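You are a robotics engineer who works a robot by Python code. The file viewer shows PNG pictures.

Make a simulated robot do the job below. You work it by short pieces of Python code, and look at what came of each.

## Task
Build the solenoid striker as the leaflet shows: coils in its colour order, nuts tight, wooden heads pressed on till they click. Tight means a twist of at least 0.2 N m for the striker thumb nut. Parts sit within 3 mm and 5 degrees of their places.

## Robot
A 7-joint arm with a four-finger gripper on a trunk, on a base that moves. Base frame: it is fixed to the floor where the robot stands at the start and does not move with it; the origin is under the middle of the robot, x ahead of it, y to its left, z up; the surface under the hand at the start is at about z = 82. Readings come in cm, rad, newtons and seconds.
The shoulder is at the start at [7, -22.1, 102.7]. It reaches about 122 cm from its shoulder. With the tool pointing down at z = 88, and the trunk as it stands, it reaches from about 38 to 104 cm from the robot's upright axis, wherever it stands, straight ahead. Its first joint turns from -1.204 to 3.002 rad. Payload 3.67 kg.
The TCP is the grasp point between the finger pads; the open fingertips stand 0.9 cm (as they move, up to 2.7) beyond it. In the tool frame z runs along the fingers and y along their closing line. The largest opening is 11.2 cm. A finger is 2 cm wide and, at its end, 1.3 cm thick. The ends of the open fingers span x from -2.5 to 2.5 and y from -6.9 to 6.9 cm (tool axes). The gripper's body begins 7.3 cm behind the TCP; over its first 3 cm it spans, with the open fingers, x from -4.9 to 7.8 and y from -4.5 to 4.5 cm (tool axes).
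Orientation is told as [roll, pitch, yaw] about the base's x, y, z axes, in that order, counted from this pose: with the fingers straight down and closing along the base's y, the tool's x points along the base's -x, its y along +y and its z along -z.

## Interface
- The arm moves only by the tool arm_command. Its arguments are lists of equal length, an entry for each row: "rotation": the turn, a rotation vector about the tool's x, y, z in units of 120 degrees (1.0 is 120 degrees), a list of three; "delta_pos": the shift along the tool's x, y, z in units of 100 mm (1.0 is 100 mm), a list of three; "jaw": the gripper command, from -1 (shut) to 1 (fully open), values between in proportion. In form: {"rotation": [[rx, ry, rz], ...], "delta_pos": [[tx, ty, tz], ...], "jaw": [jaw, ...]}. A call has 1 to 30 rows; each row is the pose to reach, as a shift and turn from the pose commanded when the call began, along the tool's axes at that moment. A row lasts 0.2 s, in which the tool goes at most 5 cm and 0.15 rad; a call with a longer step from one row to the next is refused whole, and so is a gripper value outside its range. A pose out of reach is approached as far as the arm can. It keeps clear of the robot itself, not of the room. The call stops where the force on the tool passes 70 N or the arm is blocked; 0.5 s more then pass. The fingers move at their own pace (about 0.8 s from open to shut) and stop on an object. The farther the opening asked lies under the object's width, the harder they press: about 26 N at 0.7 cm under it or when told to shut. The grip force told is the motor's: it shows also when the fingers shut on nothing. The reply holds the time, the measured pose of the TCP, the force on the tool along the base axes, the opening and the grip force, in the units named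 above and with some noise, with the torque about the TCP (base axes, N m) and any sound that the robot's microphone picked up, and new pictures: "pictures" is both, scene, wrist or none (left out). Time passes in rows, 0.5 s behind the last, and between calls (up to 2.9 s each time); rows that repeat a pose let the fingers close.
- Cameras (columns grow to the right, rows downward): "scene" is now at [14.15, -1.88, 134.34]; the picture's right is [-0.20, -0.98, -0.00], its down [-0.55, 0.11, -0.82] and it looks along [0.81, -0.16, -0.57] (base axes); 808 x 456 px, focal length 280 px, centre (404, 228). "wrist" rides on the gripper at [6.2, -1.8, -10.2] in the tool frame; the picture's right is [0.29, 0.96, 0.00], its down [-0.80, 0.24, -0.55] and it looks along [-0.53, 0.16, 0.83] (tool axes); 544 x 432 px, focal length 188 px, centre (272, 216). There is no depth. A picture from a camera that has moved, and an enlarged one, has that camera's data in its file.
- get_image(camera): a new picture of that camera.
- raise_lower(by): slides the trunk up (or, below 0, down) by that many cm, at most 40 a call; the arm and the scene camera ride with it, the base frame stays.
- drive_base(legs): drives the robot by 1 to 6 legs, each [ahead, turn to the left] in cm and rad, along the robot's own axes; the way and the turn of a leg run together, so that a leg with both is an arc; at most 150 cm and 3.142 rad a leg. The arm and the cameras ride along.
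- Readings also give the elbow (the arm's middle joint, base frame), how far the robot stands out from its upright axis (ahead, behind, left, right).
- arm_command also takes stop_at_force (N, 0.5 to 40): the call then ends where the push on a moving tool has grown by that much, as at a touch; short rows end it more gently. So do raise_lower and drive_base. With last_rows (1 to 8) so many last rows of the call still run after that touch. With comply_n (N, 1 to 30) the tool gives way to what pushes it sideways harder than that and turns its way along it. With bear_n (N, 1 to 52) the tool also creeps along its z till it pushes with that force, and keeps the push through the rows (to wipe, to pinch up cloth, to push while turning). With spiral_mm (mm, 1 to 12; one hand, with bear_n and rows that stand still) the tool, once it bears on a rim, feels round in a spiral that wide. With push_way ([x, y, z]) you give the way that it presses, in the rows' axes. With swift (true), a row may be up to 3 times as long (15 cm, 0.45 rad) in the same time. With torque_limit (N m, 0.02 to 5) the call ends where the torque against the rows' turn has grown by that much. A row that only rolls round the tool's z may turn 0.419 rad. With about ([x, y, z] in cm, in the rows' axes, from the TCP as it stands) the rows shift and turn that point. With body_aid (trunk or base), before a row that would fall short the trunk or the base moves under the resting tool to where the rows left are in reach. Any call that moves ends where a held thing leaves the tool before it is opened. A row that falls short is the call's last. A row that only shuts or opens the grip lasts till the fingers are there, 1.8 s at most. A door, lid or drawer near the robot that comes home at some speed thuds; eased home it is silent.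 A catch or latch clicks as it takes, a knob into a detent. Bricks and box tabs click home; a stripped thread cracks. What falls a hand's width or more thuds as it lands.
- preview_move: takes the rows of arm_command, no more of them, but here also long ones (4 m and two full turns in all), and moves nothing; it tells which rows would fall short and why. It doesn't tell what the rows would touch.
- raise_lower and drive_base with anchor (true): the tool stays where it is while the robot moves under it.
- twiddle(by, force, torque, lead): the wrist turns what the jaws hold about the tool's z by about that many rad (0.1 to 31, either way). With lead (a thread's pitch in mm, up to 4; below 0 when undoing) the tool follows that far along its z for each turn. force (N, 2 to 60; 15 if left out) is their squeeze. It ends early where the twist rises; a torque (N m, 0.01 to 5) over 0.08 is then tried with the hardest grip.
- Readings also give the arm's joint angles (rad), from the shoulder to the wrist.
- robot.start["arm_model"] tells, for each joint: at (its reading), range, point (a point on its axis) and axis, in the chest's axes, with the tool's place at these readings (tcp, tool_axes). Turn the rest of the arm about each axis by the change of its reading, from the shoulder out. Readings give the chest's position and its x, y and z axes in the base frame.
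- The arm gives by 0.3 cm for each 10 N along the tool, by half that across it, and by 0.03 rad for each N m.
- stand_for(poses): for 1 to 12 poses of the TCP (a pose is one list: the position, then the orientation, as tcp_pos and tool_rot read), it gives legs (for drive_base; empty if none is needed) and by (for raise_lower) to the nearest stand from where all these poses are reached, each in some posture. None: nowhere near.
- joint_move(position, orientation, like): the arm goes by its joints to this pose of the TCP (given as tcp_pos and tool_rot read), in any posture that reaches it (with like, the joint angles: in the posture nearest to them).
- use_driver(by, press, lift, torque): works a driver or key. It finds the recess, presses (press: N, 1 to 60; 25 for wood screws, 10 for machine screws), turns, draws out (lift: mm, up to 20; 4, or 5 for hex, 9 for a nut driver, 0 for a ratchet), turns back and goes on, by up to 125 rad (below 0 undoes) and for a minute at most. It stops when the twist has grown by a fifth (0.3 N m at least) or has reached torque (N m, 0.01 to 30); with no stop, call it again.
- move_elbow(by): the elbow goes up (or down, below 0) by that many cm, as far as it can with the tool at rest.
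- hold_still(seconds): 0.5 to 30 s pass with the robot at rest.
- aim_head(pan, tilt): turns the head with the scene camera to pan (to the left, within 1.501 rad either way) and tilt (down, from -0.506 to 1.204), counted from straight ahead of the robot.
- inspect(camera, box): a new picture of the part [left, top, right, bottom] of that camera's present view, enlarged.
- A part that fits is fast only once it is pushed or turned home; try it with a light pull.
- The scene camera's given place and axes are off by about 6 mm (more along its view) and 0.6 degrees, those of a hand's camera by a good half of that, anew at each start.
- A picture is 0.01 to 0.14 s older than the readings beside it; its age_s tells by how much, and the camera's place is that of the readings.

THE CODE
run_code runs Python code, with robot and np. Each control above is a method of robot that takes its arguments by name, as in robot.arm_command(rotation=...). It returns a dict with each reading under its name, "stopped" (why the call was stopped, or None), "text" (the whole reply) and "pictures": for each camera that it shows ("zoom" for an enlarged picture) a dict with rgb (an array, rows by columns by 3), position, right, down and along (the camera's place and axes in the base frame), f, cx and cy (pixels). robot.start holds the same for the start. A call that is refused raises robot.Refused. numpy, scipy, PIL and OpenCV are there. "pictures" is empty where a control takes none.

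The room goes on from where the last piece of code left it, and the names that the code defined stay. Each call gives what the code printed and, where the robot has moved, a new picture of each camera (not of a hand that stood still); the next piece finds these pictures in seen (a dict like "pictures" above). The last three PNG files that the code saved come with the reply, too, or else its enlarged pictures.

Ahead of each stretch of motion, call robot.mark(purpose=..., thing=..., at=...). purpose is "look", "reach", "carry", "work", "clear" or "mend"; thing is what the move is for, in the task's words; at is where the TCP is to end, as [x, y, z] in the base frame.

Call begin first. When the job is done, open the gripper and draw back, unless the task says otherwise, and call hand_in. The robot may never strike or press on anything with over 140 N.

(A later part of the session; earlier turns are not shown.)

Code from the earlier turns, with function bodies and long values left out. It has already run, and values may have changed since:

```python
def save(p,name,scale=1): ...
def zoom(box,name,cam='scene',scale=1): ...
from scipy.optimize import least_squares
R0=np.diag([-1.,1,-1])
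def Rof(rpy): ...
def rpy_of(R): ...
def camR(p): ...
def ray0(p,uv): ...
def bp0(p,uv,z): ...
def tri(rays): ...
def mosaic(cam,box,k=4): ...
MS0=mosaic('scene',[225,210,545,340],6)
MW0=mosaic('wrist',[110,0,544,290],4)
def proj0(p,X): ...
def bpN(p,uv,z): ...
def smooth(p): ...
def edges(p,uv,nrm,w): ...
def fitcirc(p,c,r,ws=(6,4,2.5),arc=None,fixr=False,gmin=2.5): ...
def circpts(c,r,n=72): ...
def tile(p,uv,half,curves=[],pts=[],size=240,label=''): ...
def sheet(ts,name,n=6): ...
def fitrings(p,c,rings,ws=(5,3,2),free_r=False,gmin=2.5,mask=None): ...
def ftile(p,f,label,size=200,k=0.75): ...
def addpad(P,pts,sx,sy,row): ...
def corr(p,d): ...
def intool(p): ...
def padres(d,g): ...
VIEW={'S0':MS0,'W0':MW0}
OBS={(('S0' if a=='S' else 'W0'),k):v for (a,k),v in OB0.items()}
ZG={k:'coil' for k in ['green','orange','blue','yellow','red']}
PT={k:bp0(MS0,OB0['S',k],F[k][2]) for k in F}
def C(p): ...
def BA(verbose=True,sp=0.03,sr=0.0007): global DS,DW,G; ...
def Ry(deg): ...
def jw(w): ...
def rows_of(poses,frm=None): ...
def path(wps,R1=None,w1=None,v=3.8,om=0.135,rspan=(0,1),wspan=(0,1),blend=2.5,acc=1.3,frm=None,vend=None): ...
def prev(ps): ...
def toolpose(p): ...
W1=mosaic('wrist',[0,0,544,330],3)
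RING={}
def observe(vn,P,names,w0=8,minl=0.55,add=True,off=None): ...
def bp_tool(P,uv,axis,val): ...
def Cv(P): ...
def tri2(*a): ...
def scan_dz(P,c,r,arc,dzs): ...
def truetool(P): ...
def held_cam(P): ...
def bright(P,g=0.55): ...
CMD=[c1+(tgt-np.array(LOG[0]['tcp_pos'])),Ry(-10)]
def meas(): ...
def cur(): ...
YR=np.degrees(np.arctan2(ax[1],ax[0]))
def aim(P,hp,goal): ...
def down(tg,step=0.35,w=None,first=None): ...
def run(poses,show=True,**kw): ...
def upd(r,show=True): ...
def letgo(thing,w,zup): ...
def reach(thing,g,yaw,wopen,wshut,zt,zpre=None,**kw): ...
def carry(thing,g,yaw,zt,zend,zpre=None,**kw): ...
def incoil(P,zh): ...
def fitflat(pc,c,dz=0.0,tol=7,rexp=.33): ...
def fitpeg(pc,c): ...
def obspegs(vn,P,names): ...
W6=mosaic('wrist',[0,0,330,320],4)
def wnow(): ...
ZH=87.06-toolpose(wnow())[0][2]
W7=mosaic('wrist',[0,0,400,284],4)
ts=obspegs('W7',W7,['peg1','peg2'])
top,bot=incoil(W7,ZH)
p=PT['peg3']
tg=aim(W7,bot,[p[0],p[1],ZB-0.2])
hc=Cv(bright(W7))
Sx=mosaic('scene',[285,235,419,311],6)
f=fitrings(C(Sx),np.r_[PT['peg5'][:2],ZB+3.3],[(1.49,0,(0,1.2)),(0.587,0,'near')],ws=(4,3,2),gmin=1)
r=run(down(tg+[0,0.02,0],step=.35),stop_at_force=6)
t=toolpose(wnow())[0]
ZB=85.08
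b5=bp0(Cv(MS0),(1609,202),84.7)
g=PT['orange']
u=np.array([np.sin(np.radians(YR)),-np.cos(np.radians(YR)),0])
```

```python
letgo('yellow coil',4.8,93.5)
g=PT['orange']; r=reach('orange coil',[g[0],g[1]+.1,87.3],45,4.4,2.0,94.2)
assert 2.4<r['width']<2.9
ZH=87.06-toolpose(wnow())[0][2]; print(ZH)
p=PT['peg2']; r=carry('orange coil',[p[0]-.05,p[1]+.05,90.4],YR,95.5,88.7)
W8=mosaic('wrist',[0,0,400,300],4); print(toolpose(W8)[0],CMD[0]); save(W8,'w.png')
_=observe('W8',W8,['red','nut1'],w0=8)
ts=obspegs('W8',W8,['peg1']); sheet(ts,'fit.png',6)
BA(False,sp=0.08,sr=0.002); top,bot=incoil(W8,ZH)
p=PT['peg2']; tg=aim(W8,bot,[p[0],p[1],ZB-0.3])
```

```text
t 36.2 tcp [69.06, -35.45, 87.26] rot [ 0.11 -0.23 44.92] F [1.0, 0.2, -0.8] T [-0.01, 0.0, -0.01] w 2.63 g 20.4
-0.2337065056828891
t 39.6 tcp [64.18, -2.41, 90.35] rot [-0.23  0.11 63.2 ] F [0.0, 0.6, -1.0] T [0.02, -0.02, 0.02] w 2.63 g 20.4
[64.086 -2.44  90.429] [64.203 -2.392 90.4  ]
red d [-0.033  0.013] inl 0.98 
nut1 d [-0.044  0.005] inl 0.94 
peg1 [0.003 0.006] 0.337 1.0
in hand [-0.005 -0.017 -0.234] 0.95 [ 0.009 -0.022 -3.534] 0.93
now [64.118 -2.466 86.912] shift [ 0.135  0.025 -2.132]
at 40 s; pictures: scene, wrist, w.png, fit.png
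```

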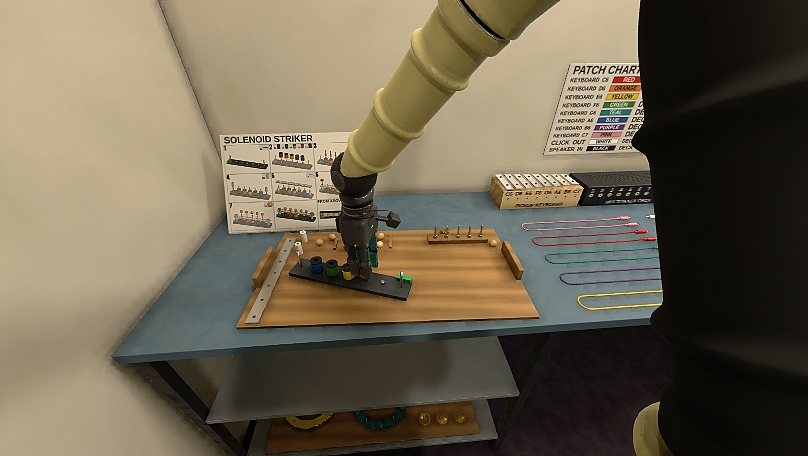

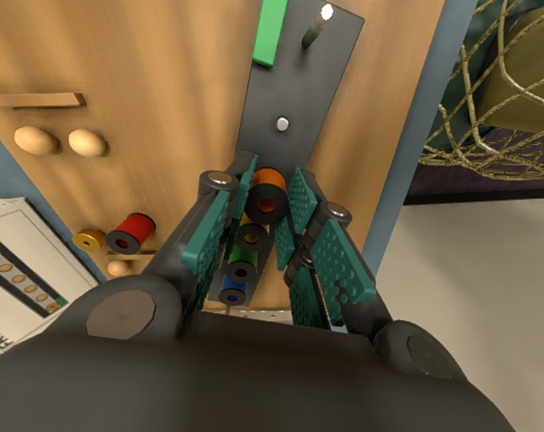

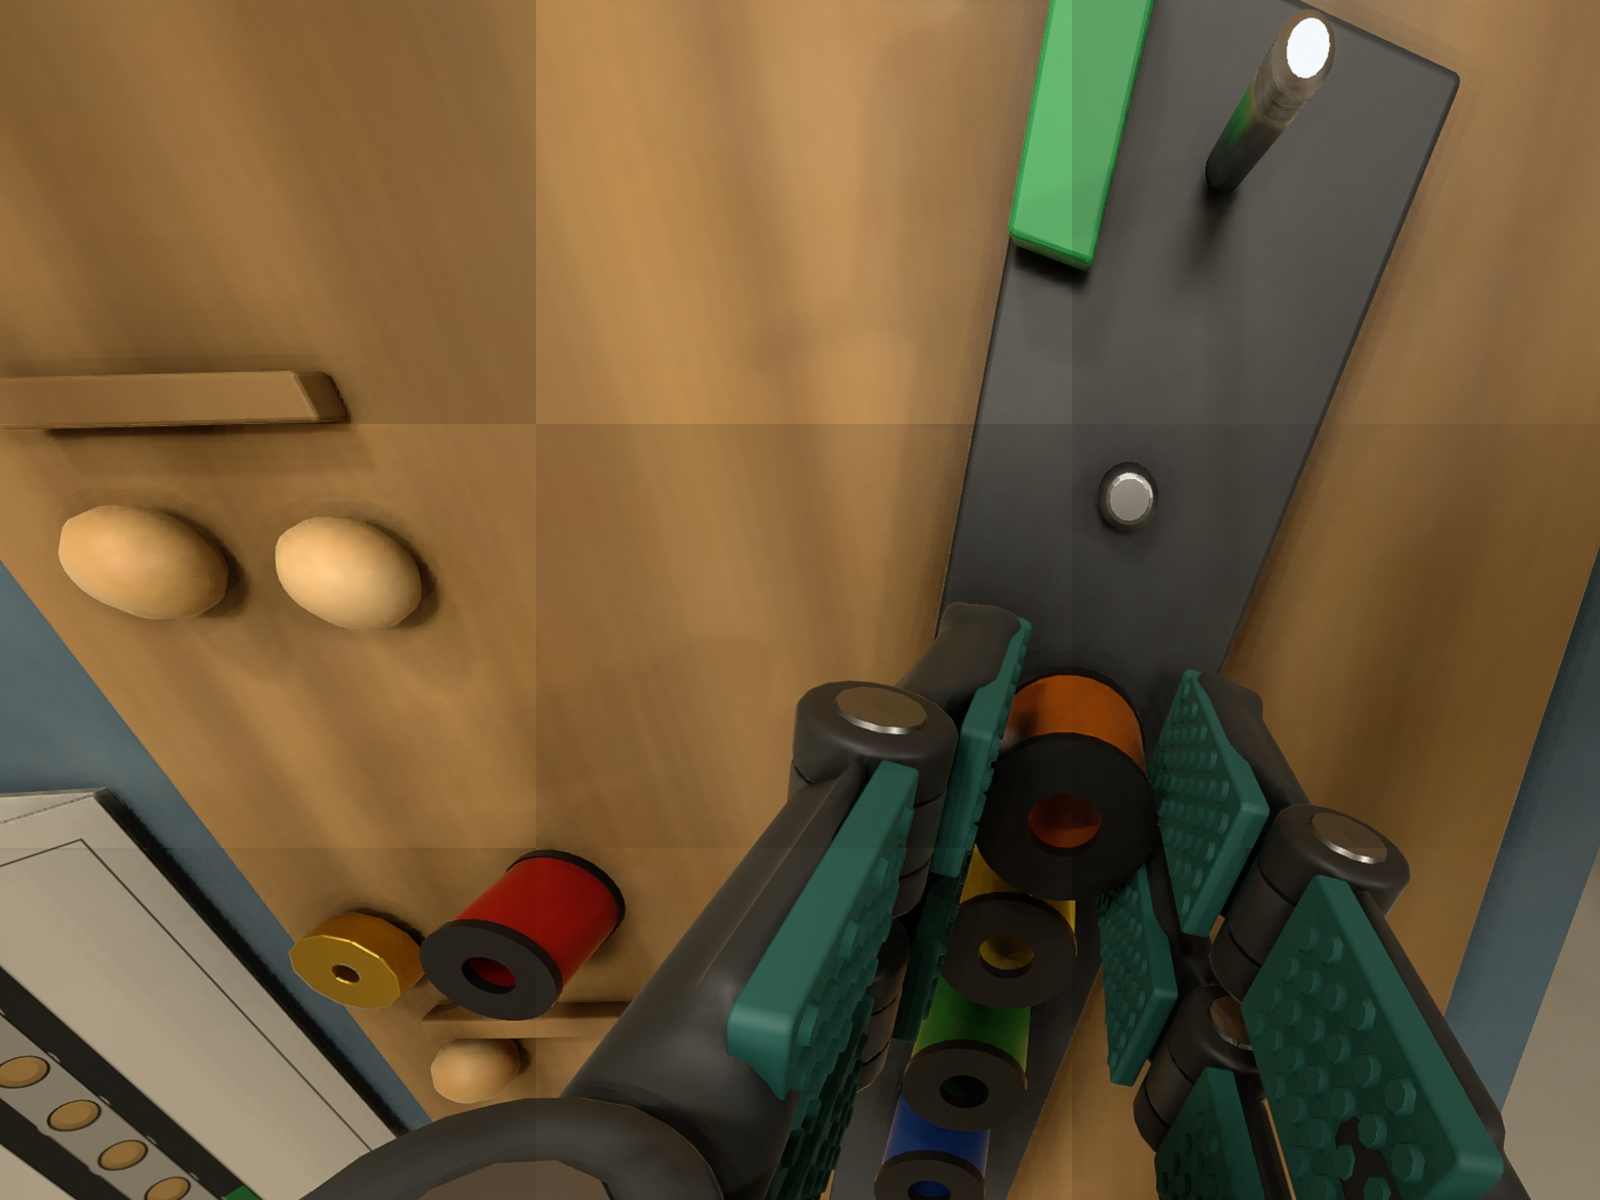

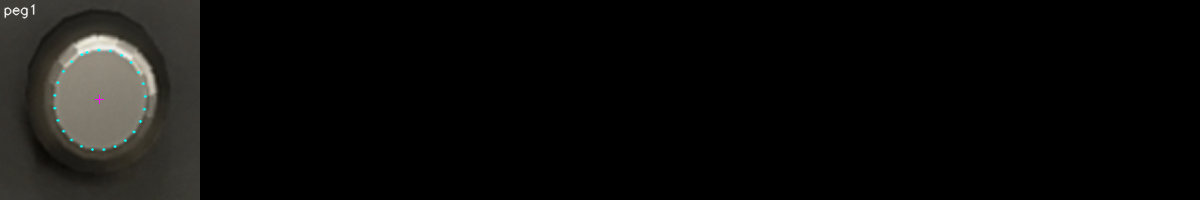

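```python
r=run(down(tg,step=.35),stop_at_force=6)
t=toolpose(wnow())[0]; print(t,'coil bottom z',t[2]+bot[2]); assert t[2]+bot[2]<85.25
f=fitflat(Cv(W8),bp0(Cv(W8),(1308,47),90.35),0,rexp=.2); print(f['c'],f['r'],f['inl'],PT['postA']); OBS['W8','postA']=f['uv']
letgo('orange coil',4.8,93.5)
g=PT['red']; r=reach('red coil',[g[0],g[1],87.2],YR,4.6,2.0,93.3)
assert 2.4<r['width']<2.9
ZH=87.06-toolpose(wnow())[0][2]; print(ZH)
p=PT['peg1']; r=carry('red coil',[p[0],p[1],90.3],YR,94.0,88.6)
W9=mosaic('wrist',[0,0,400,320],4); print(toolpose(W9)[0],CMD[0]); save(W9,'w.png')
top,bot=incoil(W9,ZH)
```

```text
t 41.7 tcp [64.18, -2.45, 88.72] rot [-0.23  0.11 63.2 ] F [-1.2, 1.4, 1.2] T [0.01, 0.04, -0.02] w 2.63 g 20.4
    ["stopped in row 7: the force on the tool changed by as much as was asked; the commanded pose now lies on the row's line, as far along as the tool got"]
   cmd now [64.337 -2.367 88.72 ]
[64.186 -2.564 88.675] coil bottom z 85.1415238574432
[ 60.191 -10.515  90.35 ] 0.1780050984281913 1.0 [ 60.18  -10.508  90.323]
t 45.4 tcp [78.94, 0.88, 87.21] rot [ 0.11  0.06 63.14] F [-0.8, 0.5, -0.3] T [-0.02, -0.01, 0.01] w 2.63 g 19.7
-0.32600777916808
t 47.8 tcp [62.25, -6.34, 89.95] rot [ 0.11  0.06 63.14] F [0.5, 0.4, -0.3] T [0.0, -0.05, -0.03] w 2.63 g 19.6
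[62.226 -6.299 90.057] [62.288 -6.345 90.3  ]
in hand [ 0.046  0.018 -0.326] 0.95 [ 0.051 -0.002 -3.626] 1.0
at 48 s; pictures: scene, wrist, w.png
```

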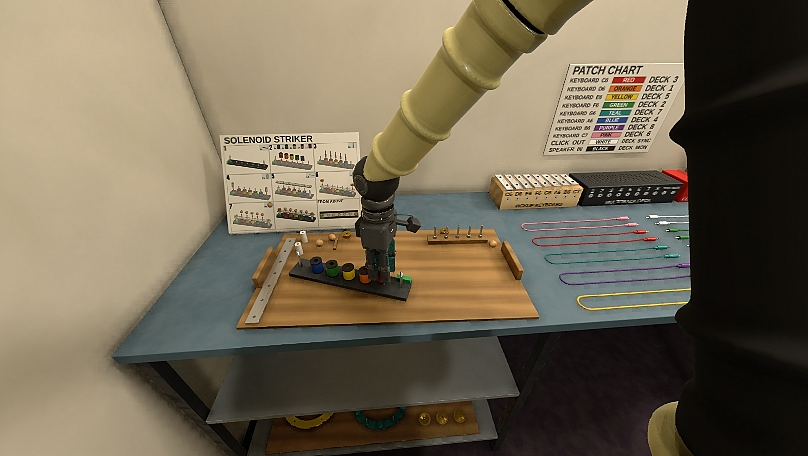

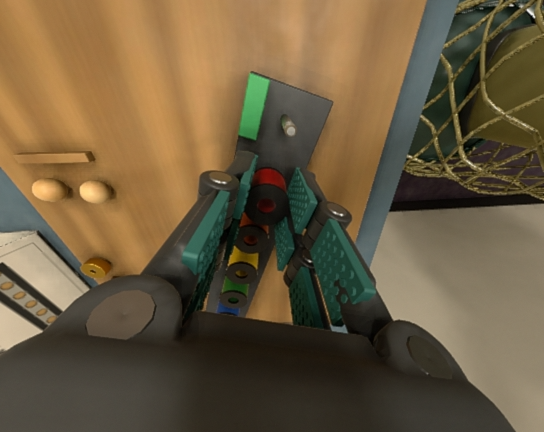

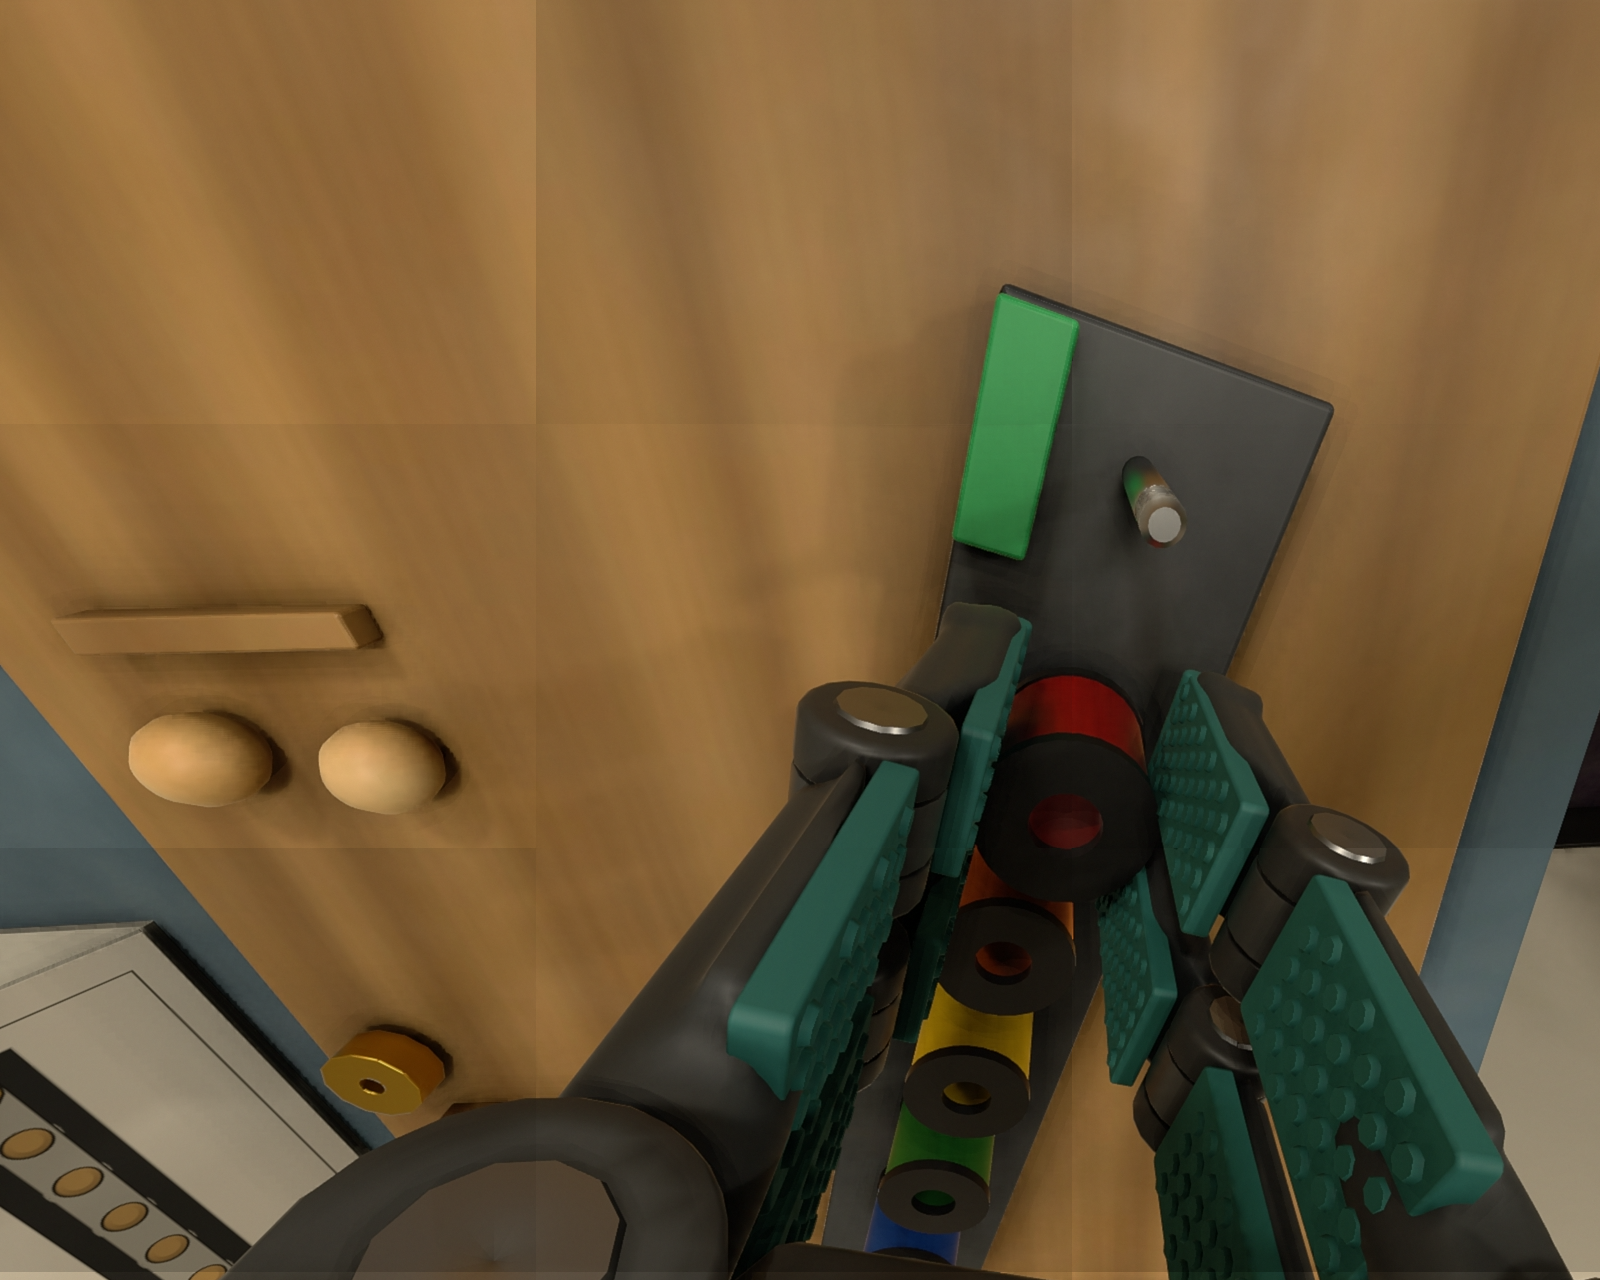

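```python
for i in range(1,6):
    PT[f'c{i}']=np.r_[PT[f'peg{i}'][:2],88.42]; ZG[f'c{i}']='ctop'; RING[f'c{i}']=[(1.49,0,(0,1.2)),(0.587,0,'near')]
def obsB(vn,P,names,w0=8,**k):
    VIEW[vn]=P; B=bright(P); o=observe(vn,B,names,w0=w0,**k); VIEW[vn]=P; return o
def obspost(vn,P,k,uv=None):
    pc=Cv(P); f=fitflat(pc,PT[k] if uv is None else bp0(pc,uv,PT[k][2]),0,tol=12,rexp=.18); print(k,f['c']-PT[k],round(f['r'],3),round(f['inl'],2)); assert .15<f['r']<.22; OBS[vn,k]=f['uv']; VIEW[vn]=P
obsB('W6',W6,['c5']); obsB('W7',W7,['c4','c5']); obsB('W8',W8,['c3','c4']); obsB('S7',Sx,['c5'],w0=4); obsB('W9',W9,['c2','c3','c4','nut1']); obspost('W9',W9,'postA',(1163,524))
BA(sp=0.08,sr=0.002)
for i in range(2,6): print(i,PT[f'c{i}'],PT[f'peg{i}'])
p=PT['peg1']; tg=aim(W9,bot,[p[0],p[1],ZB-0.3])
assert np.linalg.norm((tg-cur()[0])[:2])<.3
r=run(down(tg,step=.3),stop_at_force=6)
t=toolpose(wnow())[0]; print(t,'coil bottom z',t[2]+bot[2])
```

```text
c5 d [ 0.003 -0.074] inl 0.86 
c4 d [-0.112  0.087] inl 1.00 
c5 d [-0.053  0.014] inl 1.00 
c3 d [-0.05   0.016] inl 0.95 
c4 d [-0.06   0.049] inl 0.98 
c5 d [ 0.021 -0.056] inl 1.00 
c2 d [ 0.044 -0.067] inl 0.84 
c3 d [-0.091 -0.064] inl 0.95 
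c4 d [-0.097 -0.044] inl 1.00 
nut1 d [-0.183 -0.062] inl 0.96 
postA [ 0.003 -0.022  0.   ] 0.179 1.0
DW [0.393 0.118 0.265] [0.094 0.233 0.071] sd [0.017 0.168 0.251] [0.071 0.073 0.041]
cam in tool [  5.938  -1.453 -10.064]
DS [-0.036 -0.702 -0.127] [-0.609 -0.002 -0.136] sd [0.107 0.258 0.23 ]
G [ 1.5    0.42   5.611  5.704 -0.297 -4.062  0.233] pad rms 0.7463408610770176
S0 23 rms 0.09 worst red [0.185 0.31 ] 
W0 17 rms 0.17 worst postB [0.531 0.608] [ 0.04   0.012 -0.013 -0.015  0.082 -0.061]
W1 10 rms 0.14 worst red [ 0.049 -0.399] [-0.065 -0.084  0.009  0.066 -0.059 -0.039]
W2 2 rms 0.09 worst red [-0.004 -0.147] [ 0.025 -0.06  -0.013  0.011  0.024 -0.038]
W3 7 rms 0.16 worst postB [-0.158 -0.495] [-0.025 -0.049  0.033 -0.005 -0.051 -0.007]
W5 4 rms 0.17 worst red [-0.245  0.274] [-0.034  0.066  0.029 -0.015  0.044  0.007]
W6 5 rms 0.10 worst red [-0.043  0.262] [ 0.004  0.028  0.008  0.005 -0.001 -0.027]
W7 6 rms 0.10 worst c4 [-0.207  0.022] [-0.067 -0.025 -0.032  0.029  0.014  0.013]
W8 6 rms 0.11 worst red [-0.164 -0.157] [ 0.002 -0.004 -0.007 -0.004 -0.028  0.023]
S7 1 rms 0.09 worst c5 [-0.063 -0.112] 
W9 5 rms 0.15 worst c4 [ 0.346 -0.08 ] [ 0.008  0.035 -0.052 -0.007 -0.078  0.009]
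2 [64.324 -2.472 88.443] [64.254 -2.441 85.827]
3 [66.166  1.456 88.443] [66.217  1.465 85.827]
4 [68.128  5.39  88.443] [68.184  5.37  85.827]
5 [70.145  9.221 88.443] [70.148  9.281 85.827]
now [62.256 -6.25  86.495] shift [ 0.034 -0.094 -1.715]
t 49.4 tcp [62.35, -6.43, 88.52] rot [ 0.06 -0.17 63.03] F [-0.7, 2.7, 3.3] T [0.11, 0.04, -0.03] w 2.63 g 20.4
[62.262 -6.538 88.687] coil bottom z 85.06103971808795
at 49 s; pictures: scene, wrist, fit.png
```

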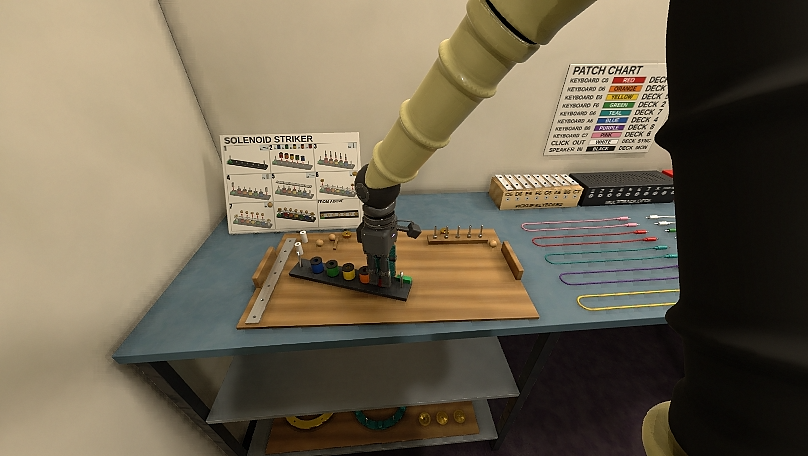

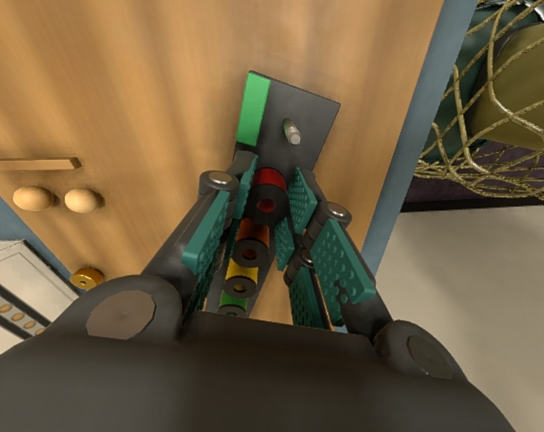

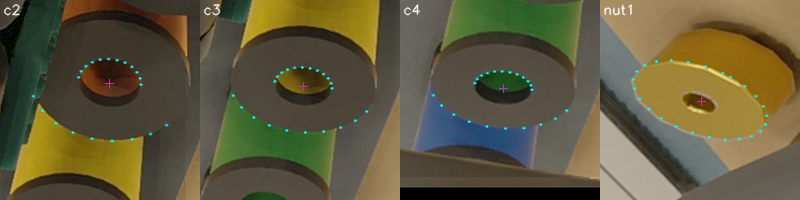

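```python
for i,q in enumerate([(77.57,-23.85),(77.04,-27.17),(76.52,-30.5),(76.0,-33.85),(75.48,-37.18)]):
    PT[f'p{i+1}']=np.r_[q,89.25]; ZG[f'p{i+1}']='ptop'
def tcp_for(q,yaw,hx,z): 
    t=np.array([q[0],q[1],z])-Ry(yaw)@np.array([hx,0,0]); return t
letgo('red coil',4.4,94)
g=tcp_for(PT['p1'],YR,1.8,92.3); c,R=cur()
robot.mark(purpose='reach',thing='plunger',at=[g[0],g[1],89.0])
r=run(path([[c[0],c[1],94.5],[g[0],g[1],95],g],Ry(YR),2.2,wspan=(.25,.7)))
W10=mosaic('wrist',[130,0,400,284],4); save(W10,'w.png'); print(toolpose(W10)[0],CMD[0])
S10=mosaic('scene',[285,215,500,305],6); save(S10,'s.png')
```

```text
t 53.2 tcp [78.44, -22.32, 92.14] rot [-0.17  0.   63.03] F [1.1, -1.2, 0.2] T [0.0, 0.0, 0.01] w 2.15 g 0.0
[ 78.449 -22.29   92.159] [ 78.381 -22.243  92.3  ]
at 53 s; pictures: scene, wrist, w.png, s.png
```

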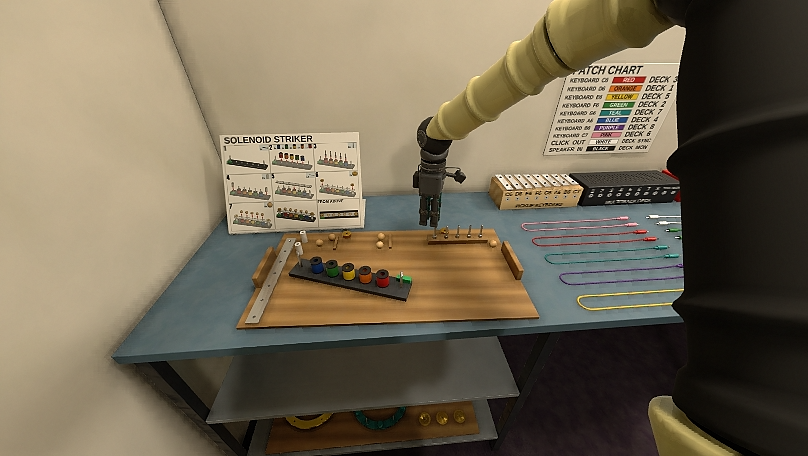

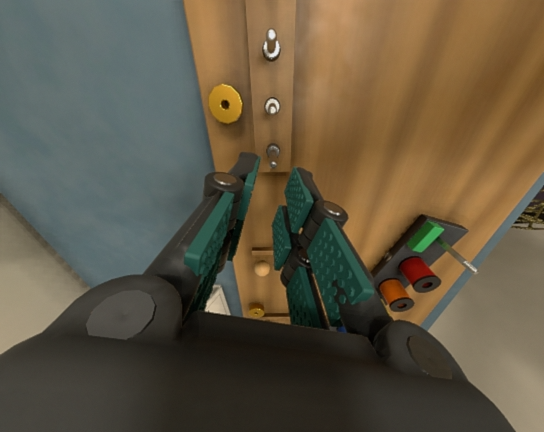

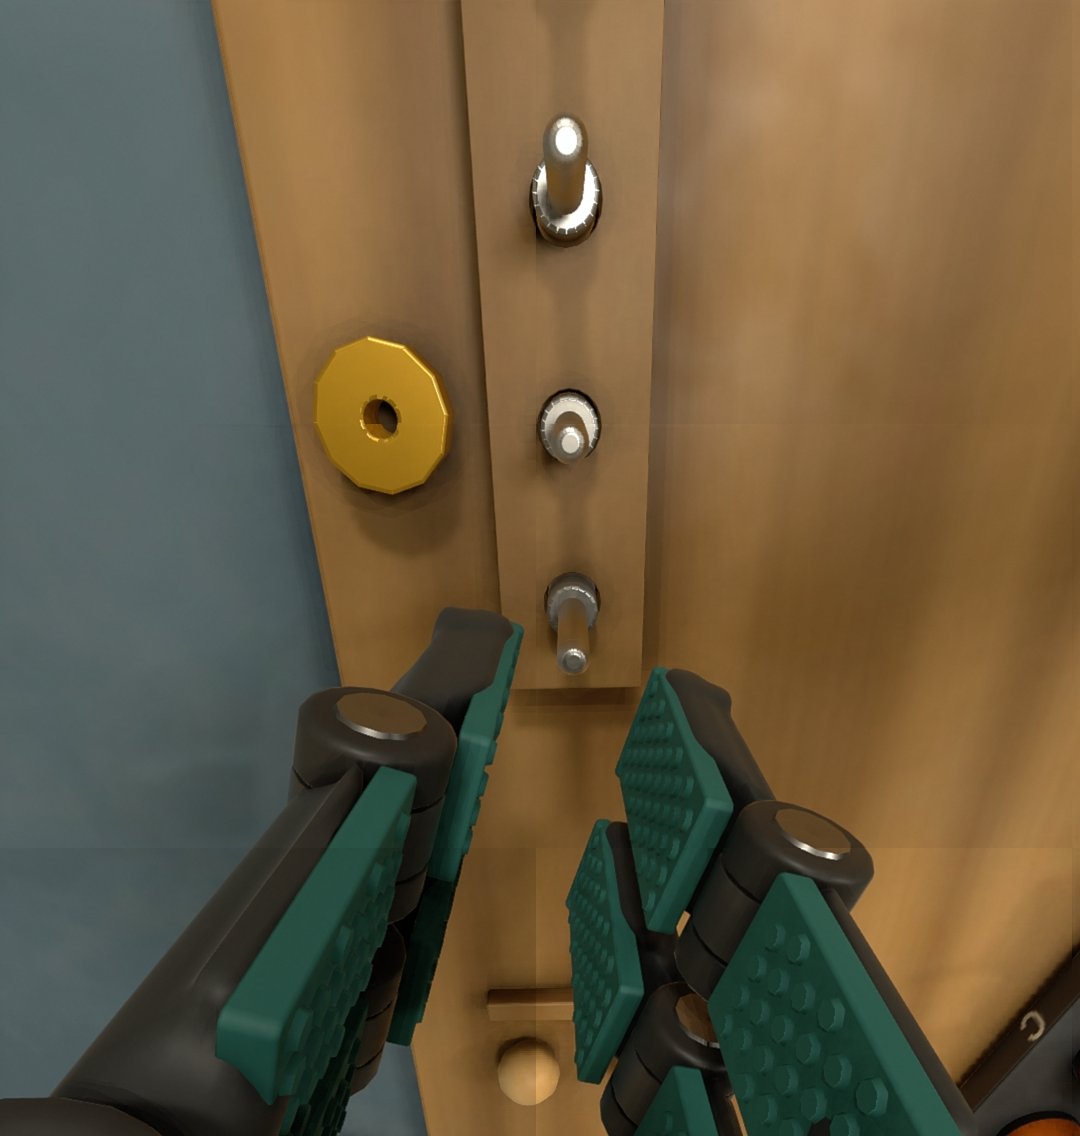

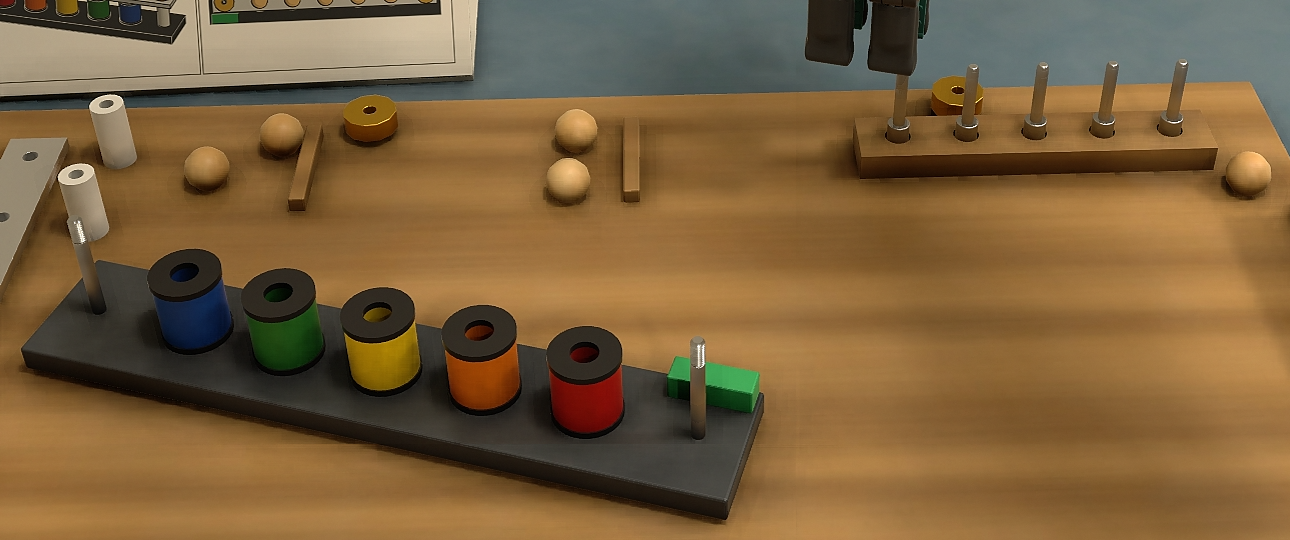

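```python
obsB('S10',S10,['c1','c2','c3','c4','c5','nut1','sp1','sp2'],w0=4)
observe('W10',W10,['nut2'],w0=8)
ts=[]
PK={'p1':[('S0',(1263,96)),('W0',(532,863)),('W1',(449,589)),('W10',(573,661))],'p2':[('S0',(1333,94.5)),('W0',(454,833)),('W1',(311,557)),('W10',(569.5,441.5))],
'p3':[('S0',(1403,93)),('W0',(370,801)),('W1',(161,524)),('W10',(567,140))],'p4':[('S0',(1473,91.5)),('W0',(281,767)),('W1',(8,488))],'p5':[('S0',(1543,90))]}
for k,l in PK.items():
    for v,uv in l: ts.append(tile(VIEW[v],uv,16,[],[uv],size=200,label=k+v))
sheet(ts,'fit.png',8)
```

```text
c1 d [-0.006 -0.043] inl 1.00 
c2 d [-0.02   0.025] inl 1.00 
c3 d [-0.011  0.027] inl 1.00 
c4 d [-0.009  0.024] inl 1.00 
c5 d [-0.013  0.014] inl 1.00 
nut1 d [-0.027  0.019] inl 0.98 
sp1 d [-0.016  0.012] inl 1.00 
sp2 d [-0.004  0.013] inl 1.00 
nut2 d [ 0.104 -0.054] inl 0.78
at 53 s; pictures: fit.png
```

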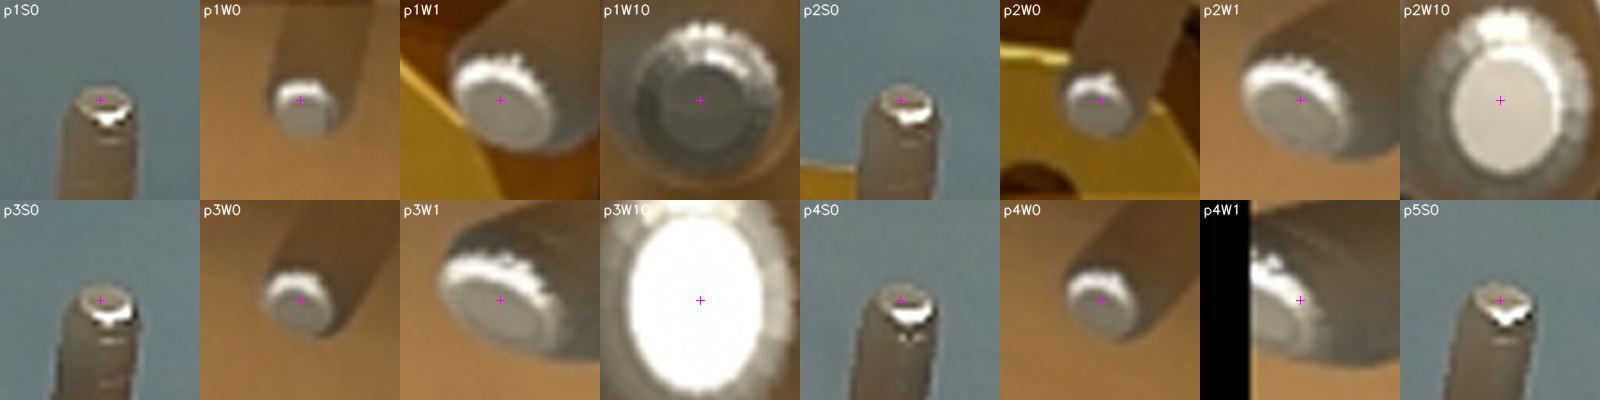

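```python
adj={'p1':[(.4,-.4),(0,2.7),(.3,2.2),(0,1.3)],'p2':[(.8,-.6),(-.5,2.4),(-1,2.4),(.6,2.2)],'p3':[(.7,-.6),(-.6,2.4),(-1.3,2.2),(-.8,.8)],'p4':[(.6,-.6),(0,2.6)],'p5':[(.4,-.8)]}
for k in PK:
    for (v,uv),d in zip(PK[k],adj[k]): OBS[v,k]=np.array(uv)+d
BA(sp=0.08,sr=0.002)
for k in ['p1','p2','p3','p4','p5','c1','c2','c3','c4','c5','postA','postB','nut2']: print(k,PT[k])
pc=Cv(S10); f=fitrings(pc,PT['p3'],[('side',.25,-2.6,-.6)],ws=(3,2),free_r=True); print('stem',f['c'],f['rs'],f['inl'])
print(scan_dz(W1,PT['p3'],.5,'far',np.arange(-4.5,-2,.02)),scan_dz(W1,PT['p3'],.5,'near',np.arange(-4.5,-2,.02)))
pc=Cv(W1); f=fitrings(pc,PT['p3'],[('side',.5,-3.9,-3.6)],ws=(3,2),free_r=True); print('body',f['c'],f['rs'],f['inl'])
f=fitrings(pc,PT['p3'],[('side',.25,-2.6,-.6)],ws=(3,2),free_r=True); print('stem',f['c'],f['rs'],f['inl'])
t,R=truetool(W10); print(t, R.T@(PT['p1']-t))
for uv,y in [((521,626),-1.075),((662,669),1.075),((616,771),1.075),((604,820),1.075),((566,903),1.075)]: print(bp_tool(W10,uv,1,y))
for uv in [(912,72),(868,68),(850,64)]:
    o,d=ray0(Cv(S10),uv); o=R.T@(o-t); d=R.T@d; print('scene',o+d*(1.9-o[1])/d[1])
```

```text
DW [0.382 0.127 0.274] [0.119 0.283 0.074] sd [0.016 0.168 0.252] [0.067 0.069 0.041]
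cam in tool [  5.923  -1.46  -10.062]
DS [ 0.004 -0.703 -0.187] [-0.619 -0.033 -0.13 ] sd [0.1   0.258 0.216]
G [ 1.498  0.419  5.604  5.694 -0.305 -4.069  0.235] pad rms 0.7391405522721938
S0 28 rms 0.11 worst red [0.096 0.377] 
W0 21 rms 0.20 worst postB [0.536 0.632] [ 0.022 -0.005 -0.018 -0.044  0.055 -0.06 ]
W1 13 rms 0.20 worst p3 [ 0.514 -0.246] [-0.085 -0.071  0.042  0.09  -0.035 -0.049]
W2 2 rms 0.05 worst red [ 0.011 -0.099] [ 0.011 -0.065  0.002  0.028  0.005 -0.034]
W3 7 rms 0.20 worst postB [-0.169 -0.613] [-0.028 -0.042  0.048 -0.021 -0.073 -0.02 ]
W5 4 rms 0.16 worst red [-0.262  0.232] [-0.043  0.069  0.042 -0.022  0.048 -0.002]
W6 5 rms 0.10 worst red [-0.06   0.238] [-0.005  0.03   0.023  0.001  0.004 -0.034]
W7 6 rms 0.14 worst c4 [-0.168  0.235] [-0.075 -0.023 -0.025  0.033  0.014  0.012]
W8 6 rms 0.13 worst red [-0.187 -0.19 ] [-0.002 -0.004 -0.01   0.004 -0.029  0.026]
S7 1 rms 0.25 worst c5 [-0.327  0.115] 
W9 5 rms 0.15 worst c4 [ 0.296 -0.151] [ 0.008  0.026 -0.064 -0.001 -0.079  0.01 ]
S10 8 rms 0.12 worst nut1 [ 0.251 -0.197] 
W10 4 rms 0.25 worst p2 [0.172 0.442] [ 0.063  0.056 -0.045  0.007  0.053  0.013]
p1 [ 77.631 -23.885  89.232]
p2 [ 77.099 -27.226  89.232]
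p3 [ 76.573 -30.569  89.232]
p4 [ 76.064 -33.906  89.232]
p5 [ 75.529 -37.268  89.232]
c1 [62.276 -6.384 88.397]
c2 [64.332 -2.441 88.397]
c3 [66.18   1.496 88.397]
c4 [68.145  5.435 88.397]
c5 [70.164  9.262 88.397]
postA [ 60.184 -10.517  90.292]
postB [72.269 13.471 90.292]
nut2 [ 80.732 -27.981  85.082]
Traceback (most recent call last):
  File "code37", line 7, in <module>
    pc=Cv(S10); f=fitrings(pc,PT['p3'],[('side',.25,-2.6,-.6)],ws=(3,2),free_r=True); print('stem',f['c'],f['rs'],f['inl'])
                  ~~~~~~~~^^^^^^^^^^^^^^^^^^^^^^^^^^^^^^^^^^^^^^^^^^^^^^^^^^^^^^^^^^
  File "code8", line 28, in fitrings
    s=least_squares(res,np.r_[c[:2],rs] if free_r else c[:2],loss='cauchy',f_scale=max(0.6,w/6))
  File "code8", line 27, in res
    return np.concatenate(out)
           ~~~~~~~~~~~~~~^^^^^
ValueError: need at least one array to concatenate
at 53 s; pictures: none, as the robot has not moved
```

```python
def fitmulti(views,c,ws=(6,4,2.5,2),free_z=False,free_r=False,gmin=1.5,prior=.5):
    """views: [(camera picture, rings)], one upright axis shared"""
    c=np.array(c,float); c0=c.copy(); keys=sorted({(g[1] if g[0]=='side' else g[0]) for p,rg in views for g in rg}); rs=np.array(keys,float)
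    for w in ws:
        data=[]
        for vi,(p,rings) in enumerate(views):
            o=np.array(p['position']); az=np.arctan2(c[1]-o[1],c[0]-o[0]); D=np.linalg.norm((c-o)[:2])
            for g in rings:
                i=keys.index(g[1] if g[0]=='side' else g[0]); r=rs[i]; parts=[]
                if g[0]=='side':
                    for sg in (g[4] if len(g)>4 else (1,-1)):
                        a=np.full(20,az+sg*(np.pi/2+np.arcsin(min(.99,r/D)))); parts.append((a,np.linspace(g[2],g[3],20),np.tile([0,0,.01],(20,1))))
                else:
                    m,h={'all':(0,np.pi*.98),'far':(0,1.6),'near':(np.pi,1.6)}.get(g[2],g[2]); a=az+m+np.linspace(-h,h,int(16*h)); parts.append((a,0*a+g[1],.01*np.c_[-np.sin(a),np.cos(a),0*a]))
                for a,zz,dT in parts:
                    U=np.c_[np.cos(a),np.sin(a),0*a]; Z=np.c_[0*a,0*a,zz]; X=c+r*U+Z; uv=proj0(p,X); T=proj0(p,X+dT)-uv; T/=np.linalg.norm(T,axis=1)[:,None]; N=np.c_[T[:,1],-T[:,0]]
                    e,gr=edges(p,uv,N,w*p.get('ws',1)); k=gr>gmin; data.append((vi,i,U[k],Z[k],e[k],N[k],len(k)))
        def un(q): return np.r_[q[:2],q[2] if free_z else c[2]],(q[3:] if free_r else rs)
        def res(q):
            cc,rr=un(q)
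            return np.concatenate([((proj0(views[vi][0],cc+rr[i]*U+Z)-e)*N).sum(1) for vi,i,U,Z,e,N,n in data if len(e)]+[(q[:3]-c0)/prior*.3,(q[3:]-keys)*1.])
        s=least_squares(res,np.r_[c,rs],loss='cauchy',f_scale=max(0.6,w/6)); c,rs=un(s.x)
    out=dict(c=c,rs=rs,inl=[],tiles=[]); j=0; ni=np.zeros(len(views)); nt=np.zeros(len(views))
    for vi,i,U,Z,e,N,n in data: ni[vi]+=(np.abs(s.fun[j:j+len(e)])<1).sum(); nt[vi]+=n; j+=len(e)
    out['inl']=(ni/nt).round(2)
    for vi,(p,rg) in enumerate(views):
        mm=[proj0(p,c+rs[d[1]]*d[2]+d[3]) for d in data if d[0]==vi and len(d[4])]
        if mm: out['tiles'].append(ftile(p,dict(model=np.vstack(mm),uv=proj0(p,c)[0]),'',size=300,k=1.1))
    return out
f=fitmulti([(Cv(S10),[('side',.25,-2.6,-.6)]),(Cv(W1),[('side',.25,-2.6,-.6),('side',.5,-3.9,-3.6)])],PT['p3'],ws=(3,2),free_r=True); print(f['c'],f['rs'],f['inl']); sheet(f['tiles'],'fit.png',2)
print(scan_dz(W1,PT['p3'],.5,'far',np.arange(-4.5,-2,.02)),scan_dz(W1,PT['p3'],.5,'near',np.arange(-4.5,-2,.02)))
t,R=truetool(W10); print(t, R.T@(PT['p1']-t))
for uv,y in [((521,626),-1.075),((662,669),1.075),((616,771),1.075),((604,820),1.075),((566,903),1.075)]: print(bp_tool(W10,uv,1,y))
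for uv in [(912,72),(868,68),(850,64)]:
    o,d=ray0(Cv(S10),uv); o=R.T@(o-t); d=R.T@d; print('scene',o+d*(1.9-o[1])/d[1])
```

```text
[ 76.567 -30.568  89.232] [0.291 0.55 ] [1.   0.92]
[(np.float64(-4.34), 7.5), (np.float64(-4.24), 8.5), (np.float64(-4.08), 7.4), (np.float64(-3.92), 5.4), (np.float64(-3.3), 2.9)] [(np.float64(-4.26), 18.6), (np.float64(-3.38), 16.2), (np.float64(-3.26), 10.0), (np.float64(-3.08), 5.8)]
[ 78.38  -22.257  92.226] [ 1.792 -0.062  2.994]
[ 1.79  -1.075  4.221]
[2.665 1.075 1.164]
[0.581 1.075 1.701]
[-0.15   1.075  1.215]
[-2.434  1.075  1.761]
scene [2.475 1.9   1.838]
scene [0.402 1.9   1.999]
scene [-0.461  1.9    1.931]
at 53 s; pictures: fit.png
```

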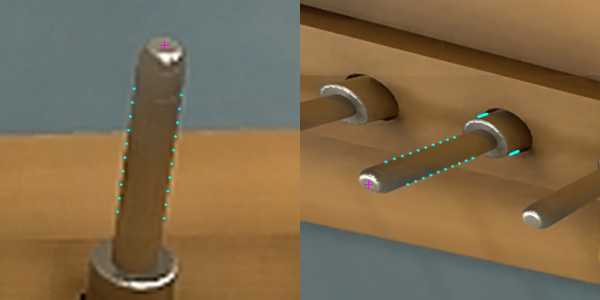

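```python
tg=aim(W10,R0@np.array([1.8,0,0]),np.r_[PT['p1'][:2],89.1])
ps=path([tg],None,1.8)+[(tg,cur()[1],0.0)]
r=run(ps)
W11=mosaic('wrist',[200,90,336,230],4); save(W11,'w.png',1.5); print(toolpose(W11)[0],CMD[0])
zoom([405,205,485,255],'s.png')
```

```text
now [ 77.568 -23.863  92.226] shift [ 0.062 -0.022 -3.126]
t 54.8 tcp [78.49, -22.38, 89.03] rot [-0.06  0.   63.03] F [-0.2, -0.2, -0.3] T [-0.04, 0.0, 0.02] w 0.61 g 24.7
[ 78.443 -22.495  89.192] [ 78.443 -22.265  89.174]
at 55 s; pictures: scene, wrist, w.png, s.png
```

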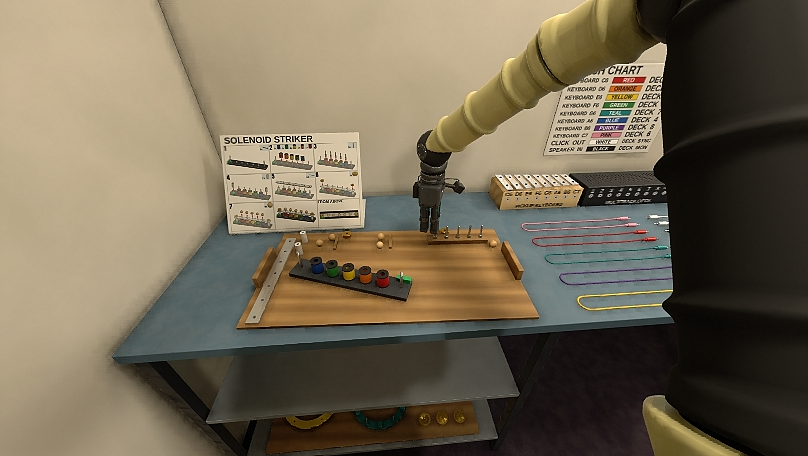

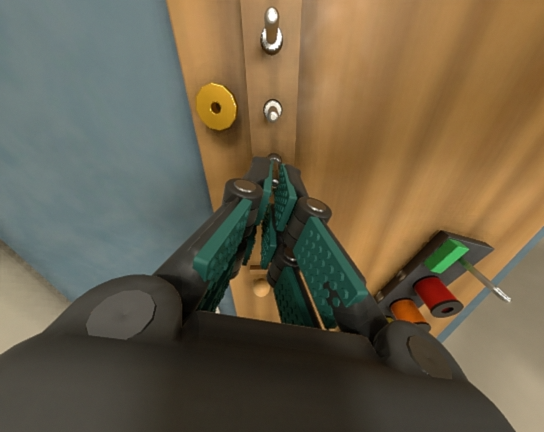

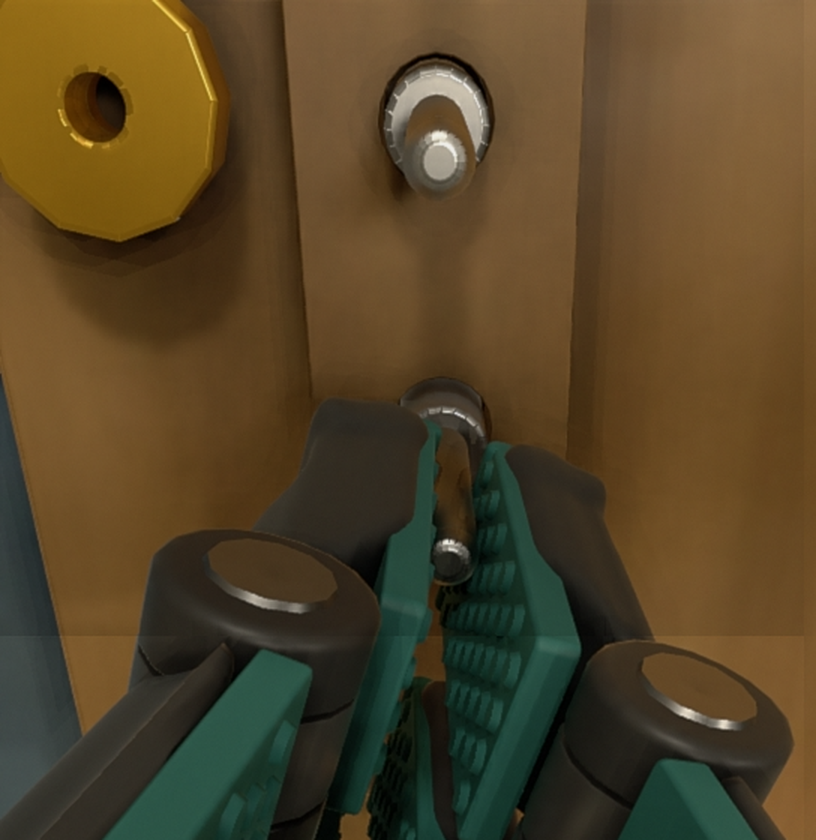

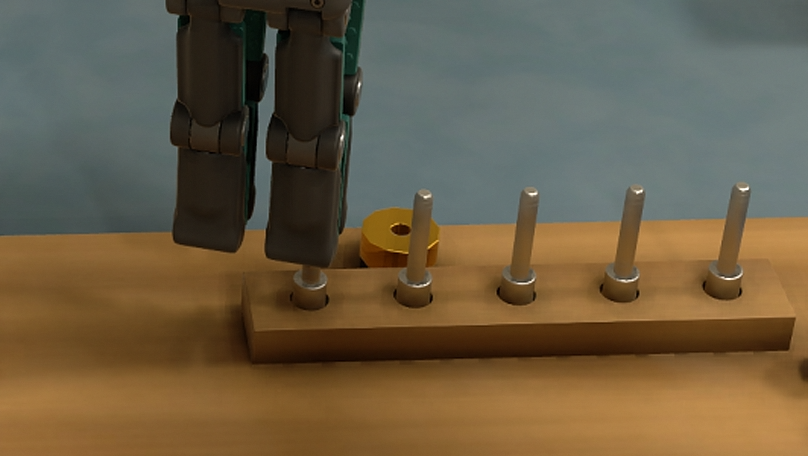

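```python
ZH=89.24-toolpose(W11)[0][2]
def ptop_inhand(P,zh,x0=1.7):
    hc=held_cam(bright(P)); best=None
    for x in np.arange(x0-.4,x0+.41,.1):
        try: f=fitmulti([(hc,[(.55,-3.42,(np.pi,.8)),(.29,-.35,(0,1.0))])],[-x,0,zh],ws=(3,2,1.5))
        except Exception: continue
        if best is None or f['inl'][0]>best['inl'][0]: best=f
    return best
hx=1.6; g=tcp_for(PT['c1'],YR,hx,94.75)
r=carry('plunger',g,YR,96.0,91.2)
W12=mosaic('wrist',[180,60,360,300],6); save(W12,'w.png'); print(toolpose(W12)[0],CMD[0])
S12=mosaic('scene',[310,230,430,300],6); save(S12,'s.png',2)
```

```text
t 57.5 tcp [63.13, -5.03, 94.66] rot [-0.06  0.   63.03] F [-0.3, -0.5, 0.1] T [-0.01, 0.0, 0.0] w 0.61 g 25.2
[62.921 -5.11  94.771] [62.997 -4.955 94.75 ]
at 57 s; pictures: scene, wrist, w.png, s.png
```

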